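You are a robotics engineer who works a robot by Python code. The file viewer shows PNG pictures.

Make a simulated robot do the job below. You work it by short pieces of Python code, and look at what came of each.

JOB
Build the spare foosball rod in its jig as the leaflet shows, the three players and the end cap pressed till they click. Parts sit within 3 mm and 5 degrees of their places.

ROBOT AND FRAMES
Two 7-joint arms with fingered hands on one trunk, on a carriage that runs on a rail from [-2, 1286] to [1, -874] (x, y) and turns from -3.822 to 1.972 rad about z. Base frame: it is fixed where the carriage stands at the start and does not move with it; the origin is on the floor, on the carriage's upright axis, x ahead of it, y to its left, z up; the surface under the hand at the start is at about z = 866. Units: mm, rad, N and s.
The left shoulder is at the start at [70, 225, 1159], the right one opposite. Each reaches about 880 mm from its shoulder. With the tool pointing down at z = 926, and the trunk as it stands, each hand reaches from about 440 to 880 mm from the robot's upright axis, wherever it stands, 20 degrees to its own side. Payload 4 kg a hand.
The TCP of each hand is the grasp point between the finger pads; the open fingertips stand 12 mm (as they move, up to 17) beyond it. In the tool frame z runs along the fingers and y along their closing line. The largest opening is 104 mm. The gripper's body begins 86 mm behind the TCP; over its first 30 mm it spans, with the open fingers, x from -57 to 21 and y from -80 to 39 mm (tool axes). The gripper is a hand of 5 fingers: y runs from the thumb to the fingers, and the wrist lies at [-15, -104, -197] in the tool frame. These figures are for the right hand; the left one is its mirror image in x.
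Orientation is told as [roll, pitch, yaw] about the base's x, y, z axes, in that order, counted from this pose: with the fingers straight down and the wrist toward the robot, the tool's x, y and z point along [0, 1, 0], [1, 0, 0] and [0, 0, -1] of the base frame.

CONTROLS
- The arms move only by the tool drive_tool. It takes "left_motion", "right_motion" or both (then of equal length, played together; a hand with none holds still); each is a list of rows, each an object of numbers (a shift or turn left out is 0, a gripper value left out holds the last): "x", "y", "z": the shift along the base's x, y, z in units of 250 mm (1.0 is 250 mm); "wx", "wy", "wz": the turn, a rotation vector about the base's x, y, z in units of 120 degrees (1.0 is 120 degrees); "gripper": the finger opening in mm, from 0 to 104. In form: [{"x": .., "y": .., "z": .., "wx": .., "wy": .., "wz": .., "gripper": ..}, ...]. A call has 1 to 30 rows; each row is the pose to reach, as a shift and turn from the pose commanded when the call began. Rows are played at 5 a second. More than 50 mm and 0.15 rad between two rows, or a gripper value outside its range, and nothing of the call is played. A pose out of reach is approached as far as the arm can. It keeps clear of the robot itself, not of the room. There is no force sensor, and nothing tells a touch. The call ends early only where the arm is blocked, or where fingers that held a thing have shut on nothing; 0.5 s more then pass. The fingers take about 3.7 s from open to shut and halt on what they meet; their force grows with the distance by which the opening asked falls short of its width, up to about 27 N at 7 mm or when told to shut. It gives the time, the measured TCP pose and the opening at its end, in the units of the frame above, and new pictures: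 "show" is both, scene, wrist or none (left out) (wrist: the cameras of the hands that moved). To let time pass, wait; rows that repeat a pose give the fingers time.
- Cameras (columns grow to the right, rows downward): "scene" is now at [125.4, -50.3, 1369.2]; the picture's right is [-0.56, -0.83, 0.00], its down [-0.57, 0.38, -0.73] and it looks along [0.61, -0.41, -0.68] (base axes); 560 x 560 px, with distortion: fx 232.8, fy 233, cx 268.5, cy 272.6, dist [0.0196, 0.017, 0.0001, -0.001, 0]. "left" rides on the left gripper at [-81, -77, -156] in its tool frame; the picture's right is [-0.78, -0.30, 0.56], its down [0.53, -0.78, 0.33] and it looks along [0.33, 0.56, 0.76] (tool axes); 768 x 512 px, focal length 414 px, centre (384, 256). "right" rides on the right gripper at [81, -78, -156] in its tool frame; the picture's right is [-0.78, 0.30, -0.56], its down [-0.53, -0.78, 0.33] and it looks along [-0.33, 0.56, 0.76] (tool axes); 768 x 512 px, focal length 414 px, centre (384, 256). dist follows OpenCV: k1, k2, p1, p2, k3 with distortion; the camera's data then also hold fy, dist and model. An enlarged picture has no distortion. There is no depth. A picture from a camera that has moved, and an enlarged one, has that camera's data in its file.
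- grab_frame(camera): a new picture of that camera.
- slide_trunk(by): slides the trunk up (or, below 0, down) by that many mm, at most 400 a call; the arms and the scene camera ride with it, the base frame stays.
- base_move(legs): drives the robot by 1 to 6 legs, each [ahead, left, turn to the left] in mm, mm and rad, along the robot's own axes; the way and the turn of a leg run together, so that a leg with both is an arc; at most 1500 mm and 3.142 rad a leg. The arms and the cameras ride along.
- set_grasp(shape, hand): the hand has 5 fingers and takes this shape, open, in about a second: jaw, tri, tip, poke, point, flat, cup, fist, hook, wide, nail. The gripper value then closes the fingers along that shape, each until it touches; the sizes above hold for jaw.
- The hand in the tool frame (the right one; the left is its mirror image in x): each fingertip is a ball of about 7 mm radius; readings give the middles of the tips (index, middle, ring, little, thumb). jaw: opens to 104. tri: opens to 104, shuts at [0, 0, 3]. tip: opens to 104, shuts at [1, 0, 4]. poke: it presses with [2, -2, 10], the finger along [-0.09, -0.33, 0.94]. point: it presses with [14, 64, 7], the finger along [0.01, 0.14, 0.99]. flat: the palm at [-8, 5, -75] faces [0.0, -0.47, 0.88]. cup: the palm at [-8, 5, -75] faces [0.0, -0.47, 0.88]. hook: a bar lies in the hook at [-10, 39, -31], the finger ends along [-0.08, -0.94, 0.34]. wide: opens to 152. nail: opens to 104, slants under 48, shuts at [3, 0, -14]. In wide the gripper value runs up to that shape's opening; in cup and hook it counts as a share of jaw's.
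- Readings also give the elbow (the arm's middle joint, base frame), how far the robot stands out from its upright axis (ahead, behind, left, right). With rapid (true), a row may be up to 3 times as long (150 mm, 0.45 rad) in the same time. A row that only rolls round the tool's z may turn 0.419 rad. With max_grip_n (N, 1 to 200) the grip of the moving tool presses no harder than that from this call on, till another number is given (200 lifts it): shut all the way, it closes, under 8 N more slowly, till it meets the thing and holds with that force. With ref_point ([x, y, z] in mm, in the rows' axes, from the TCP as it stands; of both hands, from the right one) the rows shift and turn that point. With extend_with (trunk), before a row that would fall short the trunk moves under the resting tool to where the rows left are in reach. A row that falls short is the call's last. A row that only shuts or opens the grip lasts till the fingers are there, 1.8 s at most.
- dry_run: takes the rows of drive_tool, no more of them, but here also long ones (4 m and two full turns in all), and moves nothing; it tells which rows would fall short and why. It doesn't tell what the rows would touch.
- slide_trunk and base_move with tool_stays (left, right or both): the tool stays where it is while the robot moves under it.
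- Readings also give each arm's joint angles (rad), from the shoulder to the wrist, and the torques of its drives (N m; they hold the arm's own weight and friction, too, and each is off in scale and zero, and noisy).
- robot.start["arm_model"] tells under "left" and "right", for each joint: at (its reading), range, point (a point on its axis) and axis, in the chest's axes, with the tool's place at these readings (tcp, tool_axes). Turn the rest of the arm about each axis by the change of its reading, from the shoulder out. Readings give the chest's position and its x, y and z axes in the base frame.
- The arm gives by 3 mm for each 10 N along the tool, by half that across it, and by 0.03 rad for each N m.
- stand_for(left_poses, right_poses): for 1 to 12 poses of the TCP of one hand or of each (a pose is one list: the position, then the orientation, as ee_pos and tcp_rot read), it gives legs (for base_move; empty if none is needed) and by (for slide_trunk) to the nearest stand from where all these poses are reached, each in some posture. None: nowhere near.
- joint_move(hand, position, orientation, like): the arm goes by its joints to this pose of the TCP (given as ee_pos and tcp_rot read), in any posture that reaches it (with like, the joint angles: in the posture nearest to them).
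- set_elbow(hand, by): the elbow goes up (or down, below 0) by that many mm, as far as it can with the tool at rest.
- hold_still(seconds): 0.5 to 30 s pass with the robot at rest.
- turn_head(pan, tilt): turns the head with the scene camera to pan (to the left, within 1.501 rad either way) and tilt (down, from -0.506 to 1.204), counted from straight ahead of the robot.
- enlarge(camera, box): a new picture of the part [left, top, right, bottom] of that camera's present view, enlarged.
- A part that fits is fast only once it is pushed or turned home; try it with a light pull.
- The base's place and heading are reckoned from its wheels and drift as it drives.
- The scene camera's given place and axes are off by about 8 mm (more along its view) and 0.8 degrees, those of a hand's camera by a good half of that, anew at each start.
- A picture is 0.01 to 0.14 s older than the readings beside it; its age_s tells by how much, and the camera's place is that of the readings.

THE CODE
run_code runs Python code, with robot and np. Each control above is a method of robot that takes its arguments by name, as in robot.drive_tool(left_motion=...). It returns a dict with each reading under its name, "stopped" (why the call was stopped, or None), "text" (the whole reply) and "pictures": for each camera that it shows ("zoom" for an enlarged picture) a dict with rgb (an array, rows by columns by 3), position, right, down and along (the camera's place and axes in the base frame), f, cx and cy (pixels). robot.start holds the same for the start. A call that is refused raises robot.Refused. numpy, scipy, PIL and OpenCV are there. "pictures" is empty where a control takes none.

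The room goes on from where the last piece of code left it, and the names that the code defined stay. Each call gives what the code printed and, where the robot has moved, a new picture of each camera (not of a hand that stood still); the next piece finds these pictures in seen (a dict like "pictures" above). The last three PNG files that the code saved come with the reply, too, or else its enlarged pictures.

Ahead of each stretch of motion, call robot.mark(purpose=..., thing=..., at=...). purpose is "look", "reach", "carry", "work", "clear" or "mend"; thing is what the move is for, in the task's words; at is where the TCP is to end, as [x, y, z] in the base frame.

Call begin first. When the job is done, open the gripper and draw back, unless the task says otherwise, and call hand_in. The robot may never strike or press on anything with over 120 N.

Request:
begin()

```text
The code runs in /workdir/runs/start0.
t: 0.0
left_ee_pos: [447.6, -54.7, 1206.2]
left_tcp_rot: [0.0, 0.001, -0.001]
left_grip_width: 103.7
left_shape: jaw
left_fingertips: [[-5.2, 58.3, 2.5], [11.3, 59.5, 3.5], [28.1, 60.5, -0.1], [43.3, 57.3, -19.3], [0.2, -58.5, 1.3]]
left_joint angles: [2.149, 0.209, -1.408, 1.759, -1.609, 1.728, -1.599]
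left_joint torques: [15.21, -0.04, 5.78, -2.37, -0.91, -0.09, -0.03]
left_elbow: [350.3, 276.3, 1347.0]
right_ee_pos: [357.0, -380.8, 1188.0]
right_tcp_rot: [0.001, 0.0, 0.0]
right_grip_width: 103.7
right_shape: jaw
right_fingertips: [[5.5, 58.4, 2.5], [-11.2, 58.8, 3.6], [-28.2, 58.7, 0.6], [-43.6, 57.0, -18.9], [0.6, -58.7, 2.3]]
right_joint angles: [0.998, 1.642, -0.148, 2.201, 1.747, -1.696, 0.623]
right_joint torques: [5.97, 8.48, 4.55, -1.61, -0.2, 0.53, 0.07]
right_elbow: [62.5, -565.0, 1186.9]
trunk travel left (down, up): [-654.0, 286.0]
robot x, y, heading: [0.6, 0.3, 0.002]
stands out: [524.0, 228.0, 1507.0, 1094.0]
chest position: [0.2, -0.3, 1158.7]
chest axes: [[1.0, 0.0, 0.0], [0.0, 1.0, 0.0], [0.0, 0.0, 1.0]]
head pan, tilt: [-0.588, 0.75]
at 0 s; pictures: scene, right, left
```

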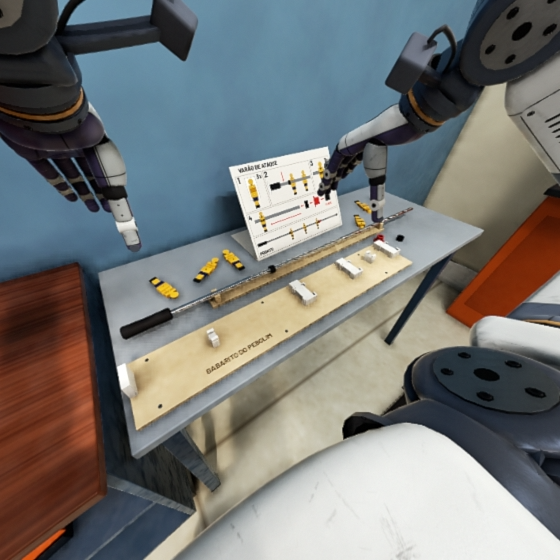

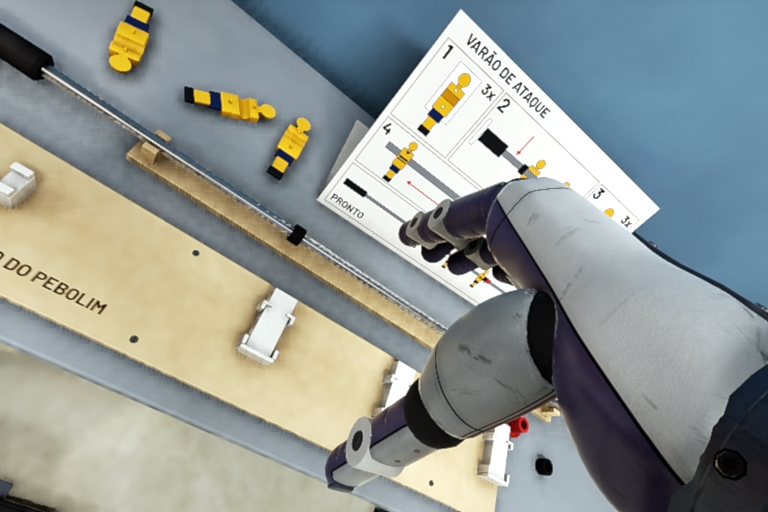

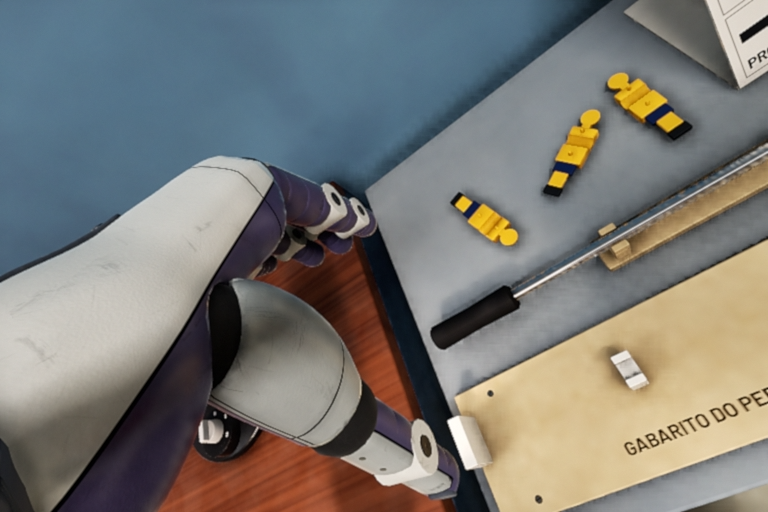

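```python
print(robot.start.keys())
for k,v in robot.start['pictures'].items():
    print(k,{a:(b if a!='rgb' else b.shape) for a,b in v.items()})
print(robot.start['arm_model'])
from PIL import Image
r=robot.enlarge(camera='scene',box=[220,140,350,270])
print({a:(b if a!='rgb' else b.shape) for a,b in r['pictures']['zoom'].items()})
r=robot.enlarge(camera='right',box=[310,0,670,310])
r=robot.enlarge(camera='scene',box=[330,180,440,290])
```

```text
dict_keys(['stopped', 'text', 't', 'left_ee_pos', 'left_tcp_rot', 'left_grip_width', 'left_shape', 'left_fingertips', 'left_joint angles', 'left_joint torques', 'left_elbow', 'right_ee_pos', 'right_tcp_rot', 'right_grip_width', 'right_shape', 'right_fingertips', 'right_joint angles', 'right_joint torques', 'right_elbow', 'trunk travel left (down, up)', 'robot x, y, heading', 'stands out', 'chest position', 'chest axes', 'head pan, tilt', 'pictures', 'arm_model'])
scene {'position': array([ 125.4,  -50.3, 1369.2]), 'right': array([-0.555 , -0.8319,  0.    ]), 'down': array([-0.5669,  0.3782, -0.7319]), 'along': array([ 0.6088, -0.4062, -0.6815]), 'f': 232.8, 'cx': 268.5, 'cy': 272.6, 'fy': 233.0, 'dist': array([ 0.0196,  0.017 ,  0.0001, -0.001 ,  0.    ]), 'model': 'radial', 'age_s': 0.025, 'rgb': (560, 560, 3)}
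right {'position': array([ 278.1, -298.8, 1343. ]), 'right': array([ 0.2961, -0.7755,  0.5576]), 'down': array([-0.776 , -0.5357, -0.333 ]), 'along': array([ 0.557 , -0.3341, -0.7603]), 'f': 413.8, 'cx': 384.0, 'cy': 256.0, 'age_s': 0.028, 'rgb': (512, 768, 3)}
left {'position': array([ 370.9, -135.3, 1361. ]), 'right': array([-0.2956, -0.7771, -0.5556]), 'down': array([-0.7773,  0.5339, -0.3329]), 'along': array([ 0.5553,  0.3335, -0.7618]), 'f': 413.8, 'cx': 384.0, 'cy': 256.0, 'age_s': 0.018, 'rgb': (512, 768, 3)}
{'left': {'at': [2.14833, 0.20874, -1.40866, 1.75982, -1.60919, 1.72857, -1.59872], 'range': [[-1.15192, 2.96706], [-0.40143, 2.56563], [-2.56563, 2.56563], [0.03491, 2.51327], [-2.86234, 2.86234], [-2.00713, 2.00713], [-3.00197, 3.00197]], 'point': [[70.0, 155.0, 0.0], [70.0, 225.0, 0.0], [153.6, 246.1, 54.5], [350.3, 276.2, 186.5], [359.3, 175.5, 212.5], [343.6, -39.3, 243.5], [376.7, -39.3, 199.5]], 'axis': [[0.0, -1.0, 0.0], [-0.5459, 0.0, 0.8378], [-0.8196, -0.2073, -0.5341], [0.5668, -0.158, -0.8086], [0.0722, 0.9872, -0.1422], [0.7984, 0.0283, 0.6015], [-0.6018, 0.0, 0.7987]], 'slides': [False, False, False, False, False, False, False], 'tcp': [448.1, -54.3, 46.2], 'tool_axes': [[-0.0002, 1.0, -0.0001], [1.0, 0.0002, -0.0001], [-0.0001, -0.0001, -1.0]]}, 'right': {'at': [0.99885, 1.6427, -0.14818, 2.20051, 1.74777, -1.69611, 0.62291], 'range': [[-1.15192, 2.96706], [-0.40143, 2.56563], [-2.56563, 2.56563], [0.03491, 2.51327], [-2.86234, 2.86234], [-2.00713, 2.00713], [-3.00197, 3.00197]], 'point': [[70.0, -155.0, 0.0], [70.0, -225.0, 0.0], [63.8, -326.7, 4.0], [62.6, -564.3, 28.3], [127.6, -521.3, 97.6], [251.2, -395.4, 224.9], [284.3, -395.4, 181.0]], 'axis': [[0.0, -1.0, 0.0], [-0.5412, 0.0, -0.8409], [-0.0604, -0.9974, 0.0389], [-0.7496, 0.0711, 0.658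], [0.5683, 0.5788, 0.5848], [0.466, -0.8122, 0.351], [0.6018, 0.0001, -0.7987]], 'slides': [False, False, False, False, False, False, False], 'tcp': [355.7, -380.3, 27.7], 'tool_axes': [[-0.0002, 1.0, 0.0001], [1.0, 0.0002, -0.0001], [-0.0001, 0.0001, -1.0]]}}
{'position': array([ 125.4,  -50.3, 1369.2]), 'right': array([-0.555 , -0.8319,  0.    ]), 'down': array([-0.5669,  0.3782, -0.7319]), 'along': array([ 0.6088, -0.4062, -0.6815]), 'f': 1004.5, 'cx': 208.9, 'cy': 569.1, 'age_s': 0.025, 'rgb': (560, 560, 3)}
at 0 s; pictures: 002_zoom.png, 003_zoom.png, 004_zoom.png
```

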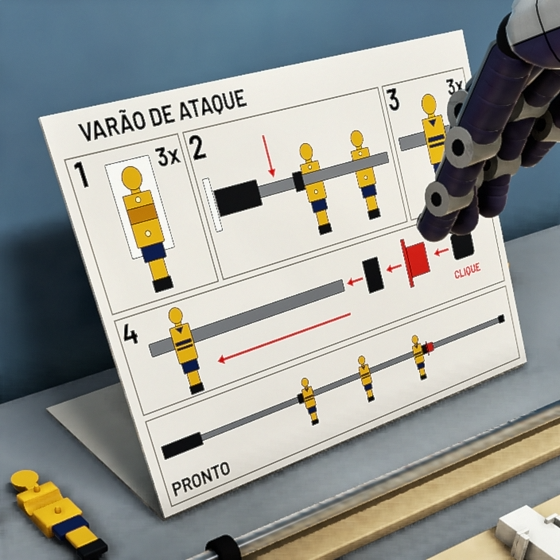

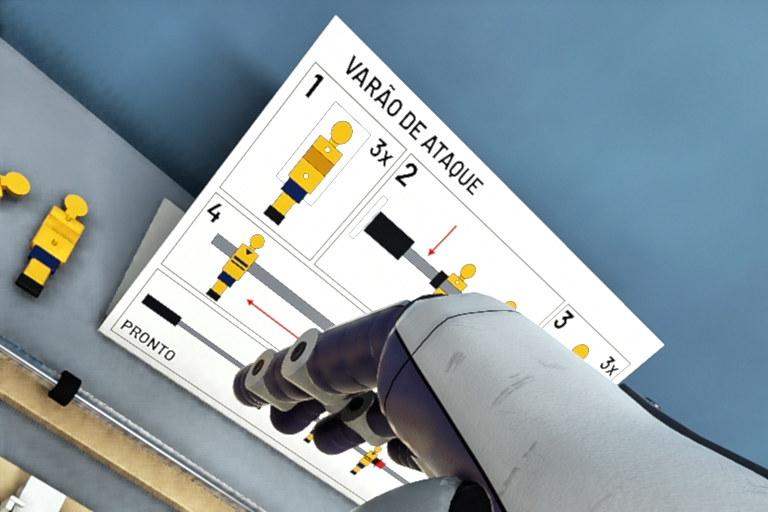

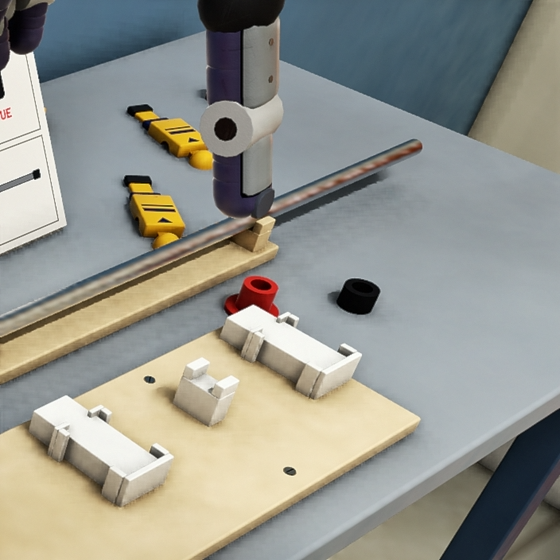

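```python
r=robot.enlarge(camera='scene',box=[275,140,345,210])
r=robot.enlarge(camera='scene',box=[280,185,350,255])
r=robot.enlarge(camera='scene',box=[230,150,300,220])
```

```text
at 0 s; pictures: 005_zoom.png, 006_zoom.png, 007_zoom.png
```

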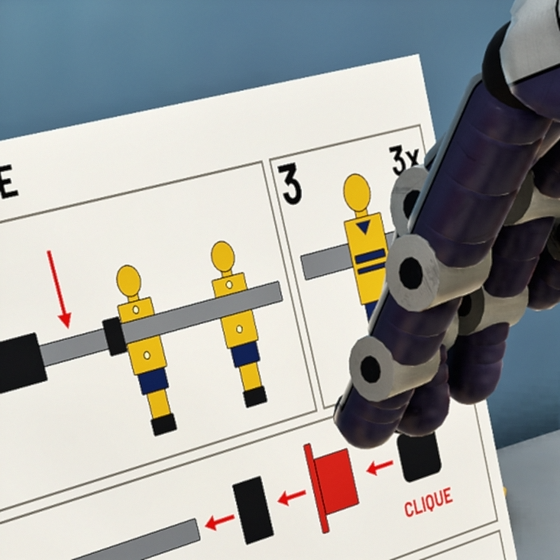

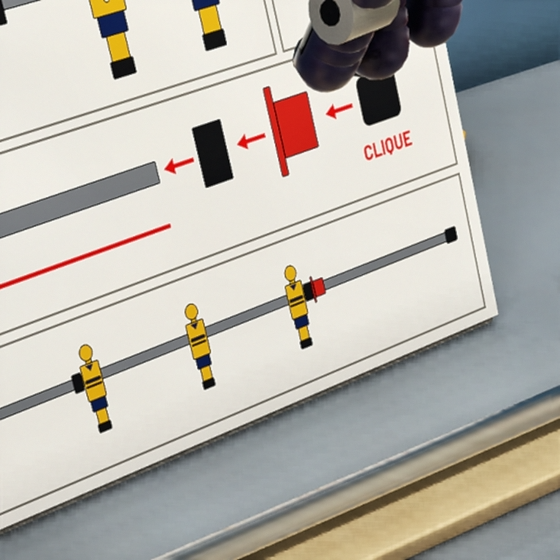

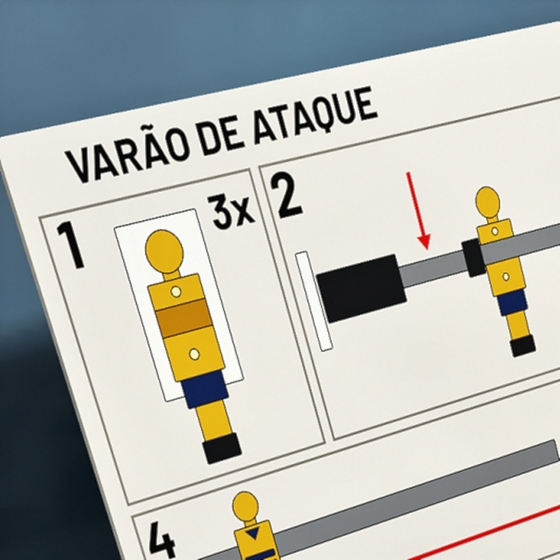

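```python
r=robot.enlarge(camera='left',box=[430,60,730,260])
r=robot.enlarge(camera='right',box=[200,260,350,380])
r=robot.enlarge(camera='right',box=[440,390,600,500])
```

```text
at 0 s; pictures: 008_zoom.png, 009_zoom.png, 010_zoom.png
```

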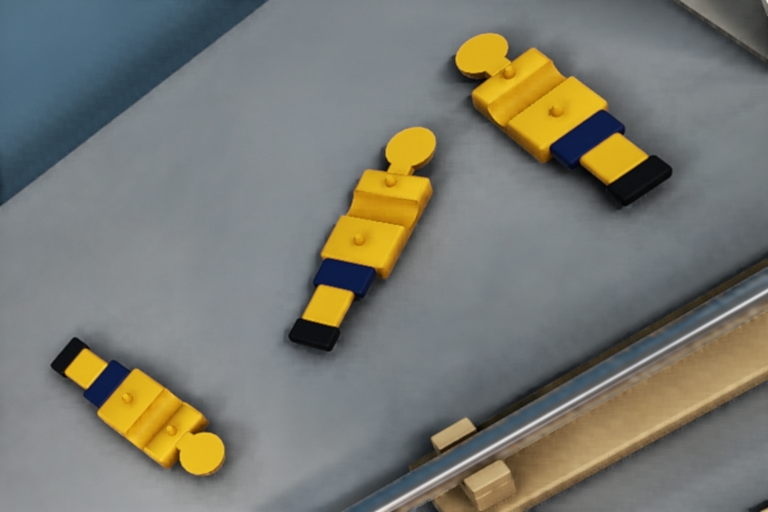

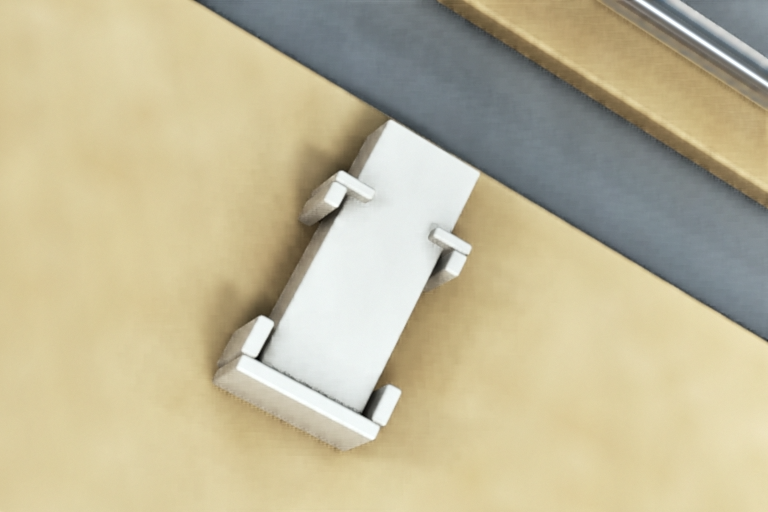

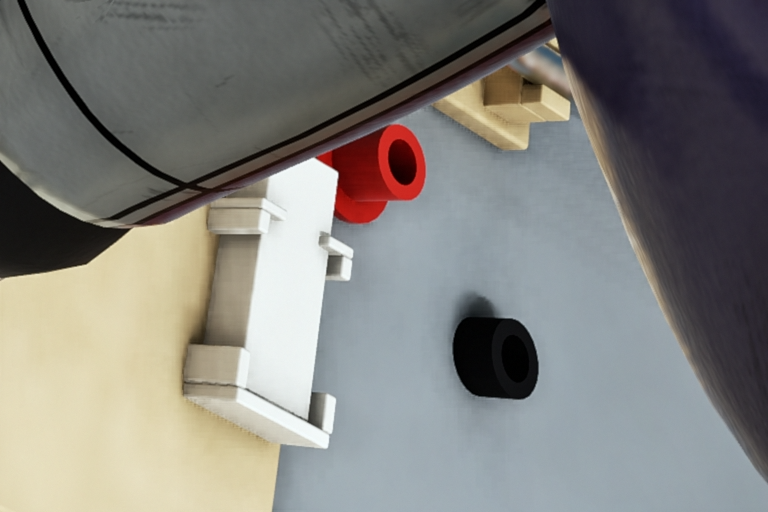

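```python
import cv2
from scipy.spatial.transform import Rotation as Rot
def ray(p,u,v):
    if 'dist' in p:
        K=np.array([[p['f'],0,p['cx']],[0,p['fy'],p['cy']],[0,0,1]])
        x,y=cv2.undistortPoints(np.array([[[u,v]]],float),K,np.array(p['dist']))[0,0]
    else:
        x,y=(u-p['cx'])/p['f'],(v-p['cy'])/p['f']
    d=x*p['right']+y*p['down']+p['along']
    return np.array(p['position'],float),d/np.linalg.norm(d)
def hit(p,u,v,z):
    o,d=ray(p,u,v); return o+d*(z-o[2])/d[2]
def proj(p,P):
    P=np.asarray(P,float); q=P-p['position']
    zz=q@p['along']; x=(q@p['right'])/zz; y=(q@p['down'])/zz
    if 'dist' in p:
        k1,k2,p1,p2,k3=p['dist']; r2=x*x+y*y; s=1+k1*r2+k2*r2**2+k3*r2**3
        x,y=x*s+2*p1*x*y+p2*(r2+2*x*x),y*s+p1*(r2+2*y*y)+2*p2*x*y
    out=np.stack([p['f']*x+p['cx'],p.get('fy',p['f'])*y+p['cy']],-1)
    out[zz<=0]=-1e4
    return out
def tri(*obs):
    A=np.zeros((3,3));b=np.zeros(3);rs=[]
    for p,u,v in obs:
        o,d=ray(p,u,v);M=np.eye(3)-np.outer(d,d);A+=M;b+=M@o;rs.append((o,M))
    X=np.linalg.solve(A,b)
    return X,[round(float(np.linalg.norm(M@(X-o))),1) for o,M in rs]
def ortho(p,xr,yr,z,s=1.0,grid=50,name=None):
    # picture: up=+x, right=-y
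    xs=np.arange(xr[1],xr[0],-1/s); ys=np.arange(yr[1],yr[0],-1/s)
    X,Y=np.meshgrid(xs,ys,indexing='ij')
    uv=proj(p,np.stack([X,Y,np.full_like(X,z)],-1)).astype(np.float32)
    im=cv2.remap(np.ascontiguousarray(p['rgb']),uv[...,0],uv[...,1],cv2.INTER_CUBIC)
    if grid:
        ov=im.copy()
        for x in np.arange(np.ceil(xr[0]/grid)*grid,xr[1],grid):
            r=int(round((xr[1]-x)*s)); cv2.line(ov,(0,r),(im.shape[1],r),(0,255,0),1)
        for y in np.arange(np.ceil(yr[0]/grid)*grid,yr[1],grid):
            c=int(round((yr[1]-y)*s)); cv2.line(ov,(c,0),(c,im.shape[0]),(0,255,0),1)
        im=cv2.addWeighted(ov,0.25,im,0.75,0)
        for x in np.arange(np.ceil(xr[0]/grid)*grid,xr[1],grid):
            r=int(round((xr[1]-x)*s)); cv2.putText(im,str(int(x)),(0,r-2),0,0.35,(255,0,255),1)
        for y in np.arange(np.ceil(yr[0]/grid)*grid,yr[1],grid):
            c=int(round((yr[1]-y)*s)); cv2.putText(im,str(int(y)),(c+1,10),0,0.35,(255,0,255),1)
    if name: Image.fromarray(im).save(name)
    return im
np.set_printoptions(precision=2,suppress=True)
S0=robot.start['pictures']
for k in S0: ortho(S0[k],(200,900),(-1150,200),866,0.9,name=f'o_{k}.png')
```

```text
at 0 s; pictures: o_scene.png, o_right.png, o_left.png
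```

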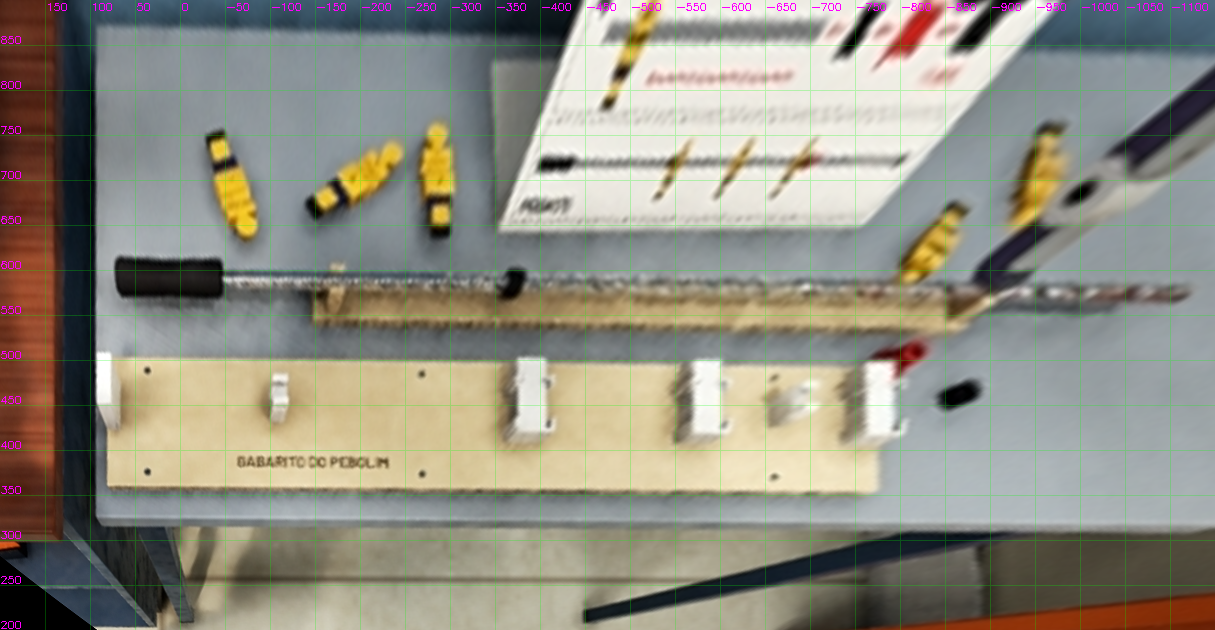

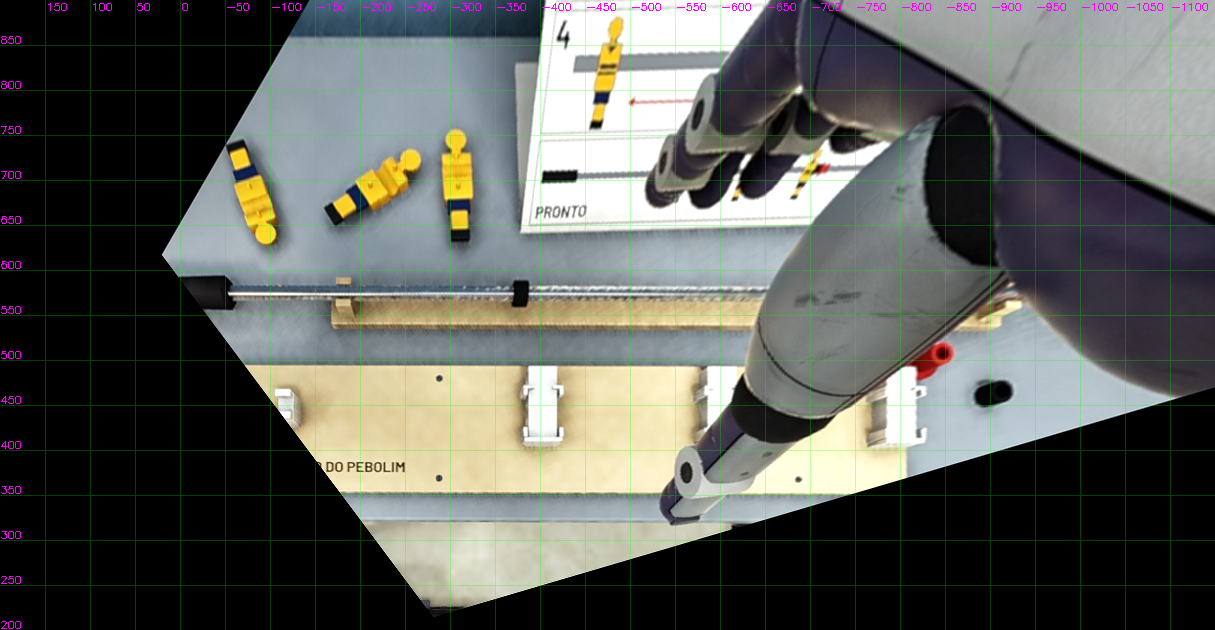

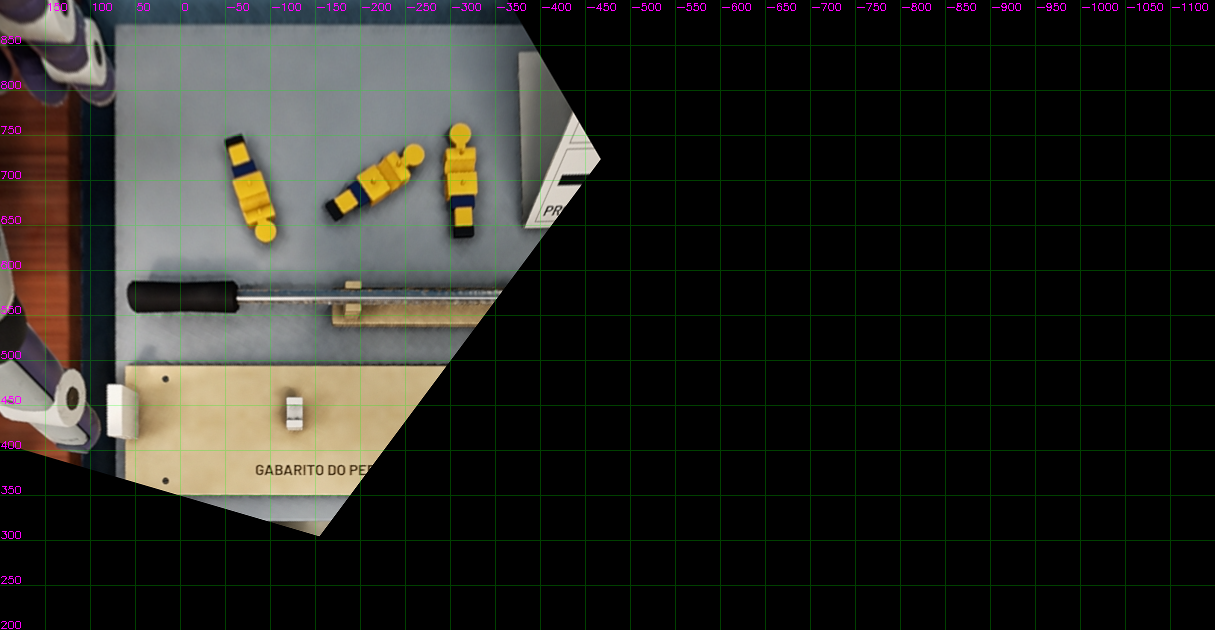

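```python
import time, pickle, os
def mosaic(cam,box=None,k=4):
    W,H=(560,560) if cam=='scene' else (768,512)
    if box is None: box=[0,0,W,H]
    tw,th=W/k,H/k
    nx=max(1,int(np.ceil((box[2]-box[0]-tw)/(tw*0.93)-1e-6))+1); ny=max(1,int(np.ceil((box[3]-box[1]-th)/(th*0.93)-1e-6))+1)
    xs=np.linspace(box[0],box[2]-tw,nx) if nx>1 else [(box[0]+box[2]-tw)/2]
    ys=np.linspace(box[1],box[3]-th,ny) if ny>1 else [(box[1]+box[3]-th)/2]
    tiles=[]
    for y in ys:
        for x in xs:
            x=float(np.clip(x,0,W-tw));y=float(np.clip(y,0,H-th))
            tiles.append(robot.enlarge(camera=cam,box=[int(x),int(y),int(x+tw),int(y+th)])['pictures']['zoom'])
    f=float(np.median([t['f'] for t in tiles]))
    x0=min((-t['cx'])/t['f'] for t in tiles);x1=max((t['rgb'].shape[1]-t['cx'])/t['f'] for t in tiles)
    y0=min((-t['cy'])/t['f'] for t in tiles);y1=max((t['rgb'].shape[0]-t['cy'])/t['f'] for t in tiles)
    w,h=int((x1-x0)*f),int((y1-y0)*f);cx,cy=-x0*f,-y0*f
    acc=np.zeros((h,w,3),np.float32);ws=np.zeros((h,w),np.float32)
    for t in tiles:
        s=f/t['f'];hh,ww=t['rgb'].shape[:2]
        M=np.array([[s,0,cx-s*(t['cx']-0.5)],[0,s,cy-s*(t['cy']-0.5)]])
        wt=np.minimum.outer(np.minimum(np.arange(hh),np.arange(hh)[::-1]),np.minimum(np.arange(ww),np.arange(ww)[::-1])).astype(np.float32)
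        wt=np.minimum(wt,20)
        wv=cv2.warpAffine(wt,M,(w,h))
        acc+=cv2.warpAffine(t['rgb'].astype(np.float32),M,(w,h),flags=cv2.INTER_CUBIC,borderMode=cv2.BORDER_REPLICATE)*wv[...,None];ws+=wv
    im=np.clip(acc/np.maximum(ws,1e-6)[...,None],0,255).astype(np.uint8)
    t=tiles[0]
    return dict(rgb=im,f=f,cx=cx,cy=cy,position=t['position'],right=t['right'],down=t['down'],along=t['along'],cam=cam)
t0=time.time()
SH={}
SH['s0']=mosaic('scene',[95,135,490,460],6);print(time.time()-t0)
print(SH['s0']['rgb'].shape,SH['s0']['f'])
Image.fromarray(SH['s0']['rgb']).save('s0.png')
```

```text
19.93057084083557
(1955, 2358, 3) 1412.3
at 0 s; pictures: none, as the robot has not moved
```

```python
SH['r0']=mosaic('right',None,3);SH['l0']=mosaic('left',[340,0,768,512],3)
Image.fromarray(SH['r0']['rgb']).save('r0.png');Image.fromarray(SH['l0']['rgb']).save('l0.png')
print(SH['r0']['rgb'].shape,SH['l0']['rgb'].shape,os.getcwd(),len(os.listdir('.')))
```

```text
(1533, 2299, 3) (1533, 1282, 3) /workdir/runs/start0 13
at 0 s; pictures: l0.png
```

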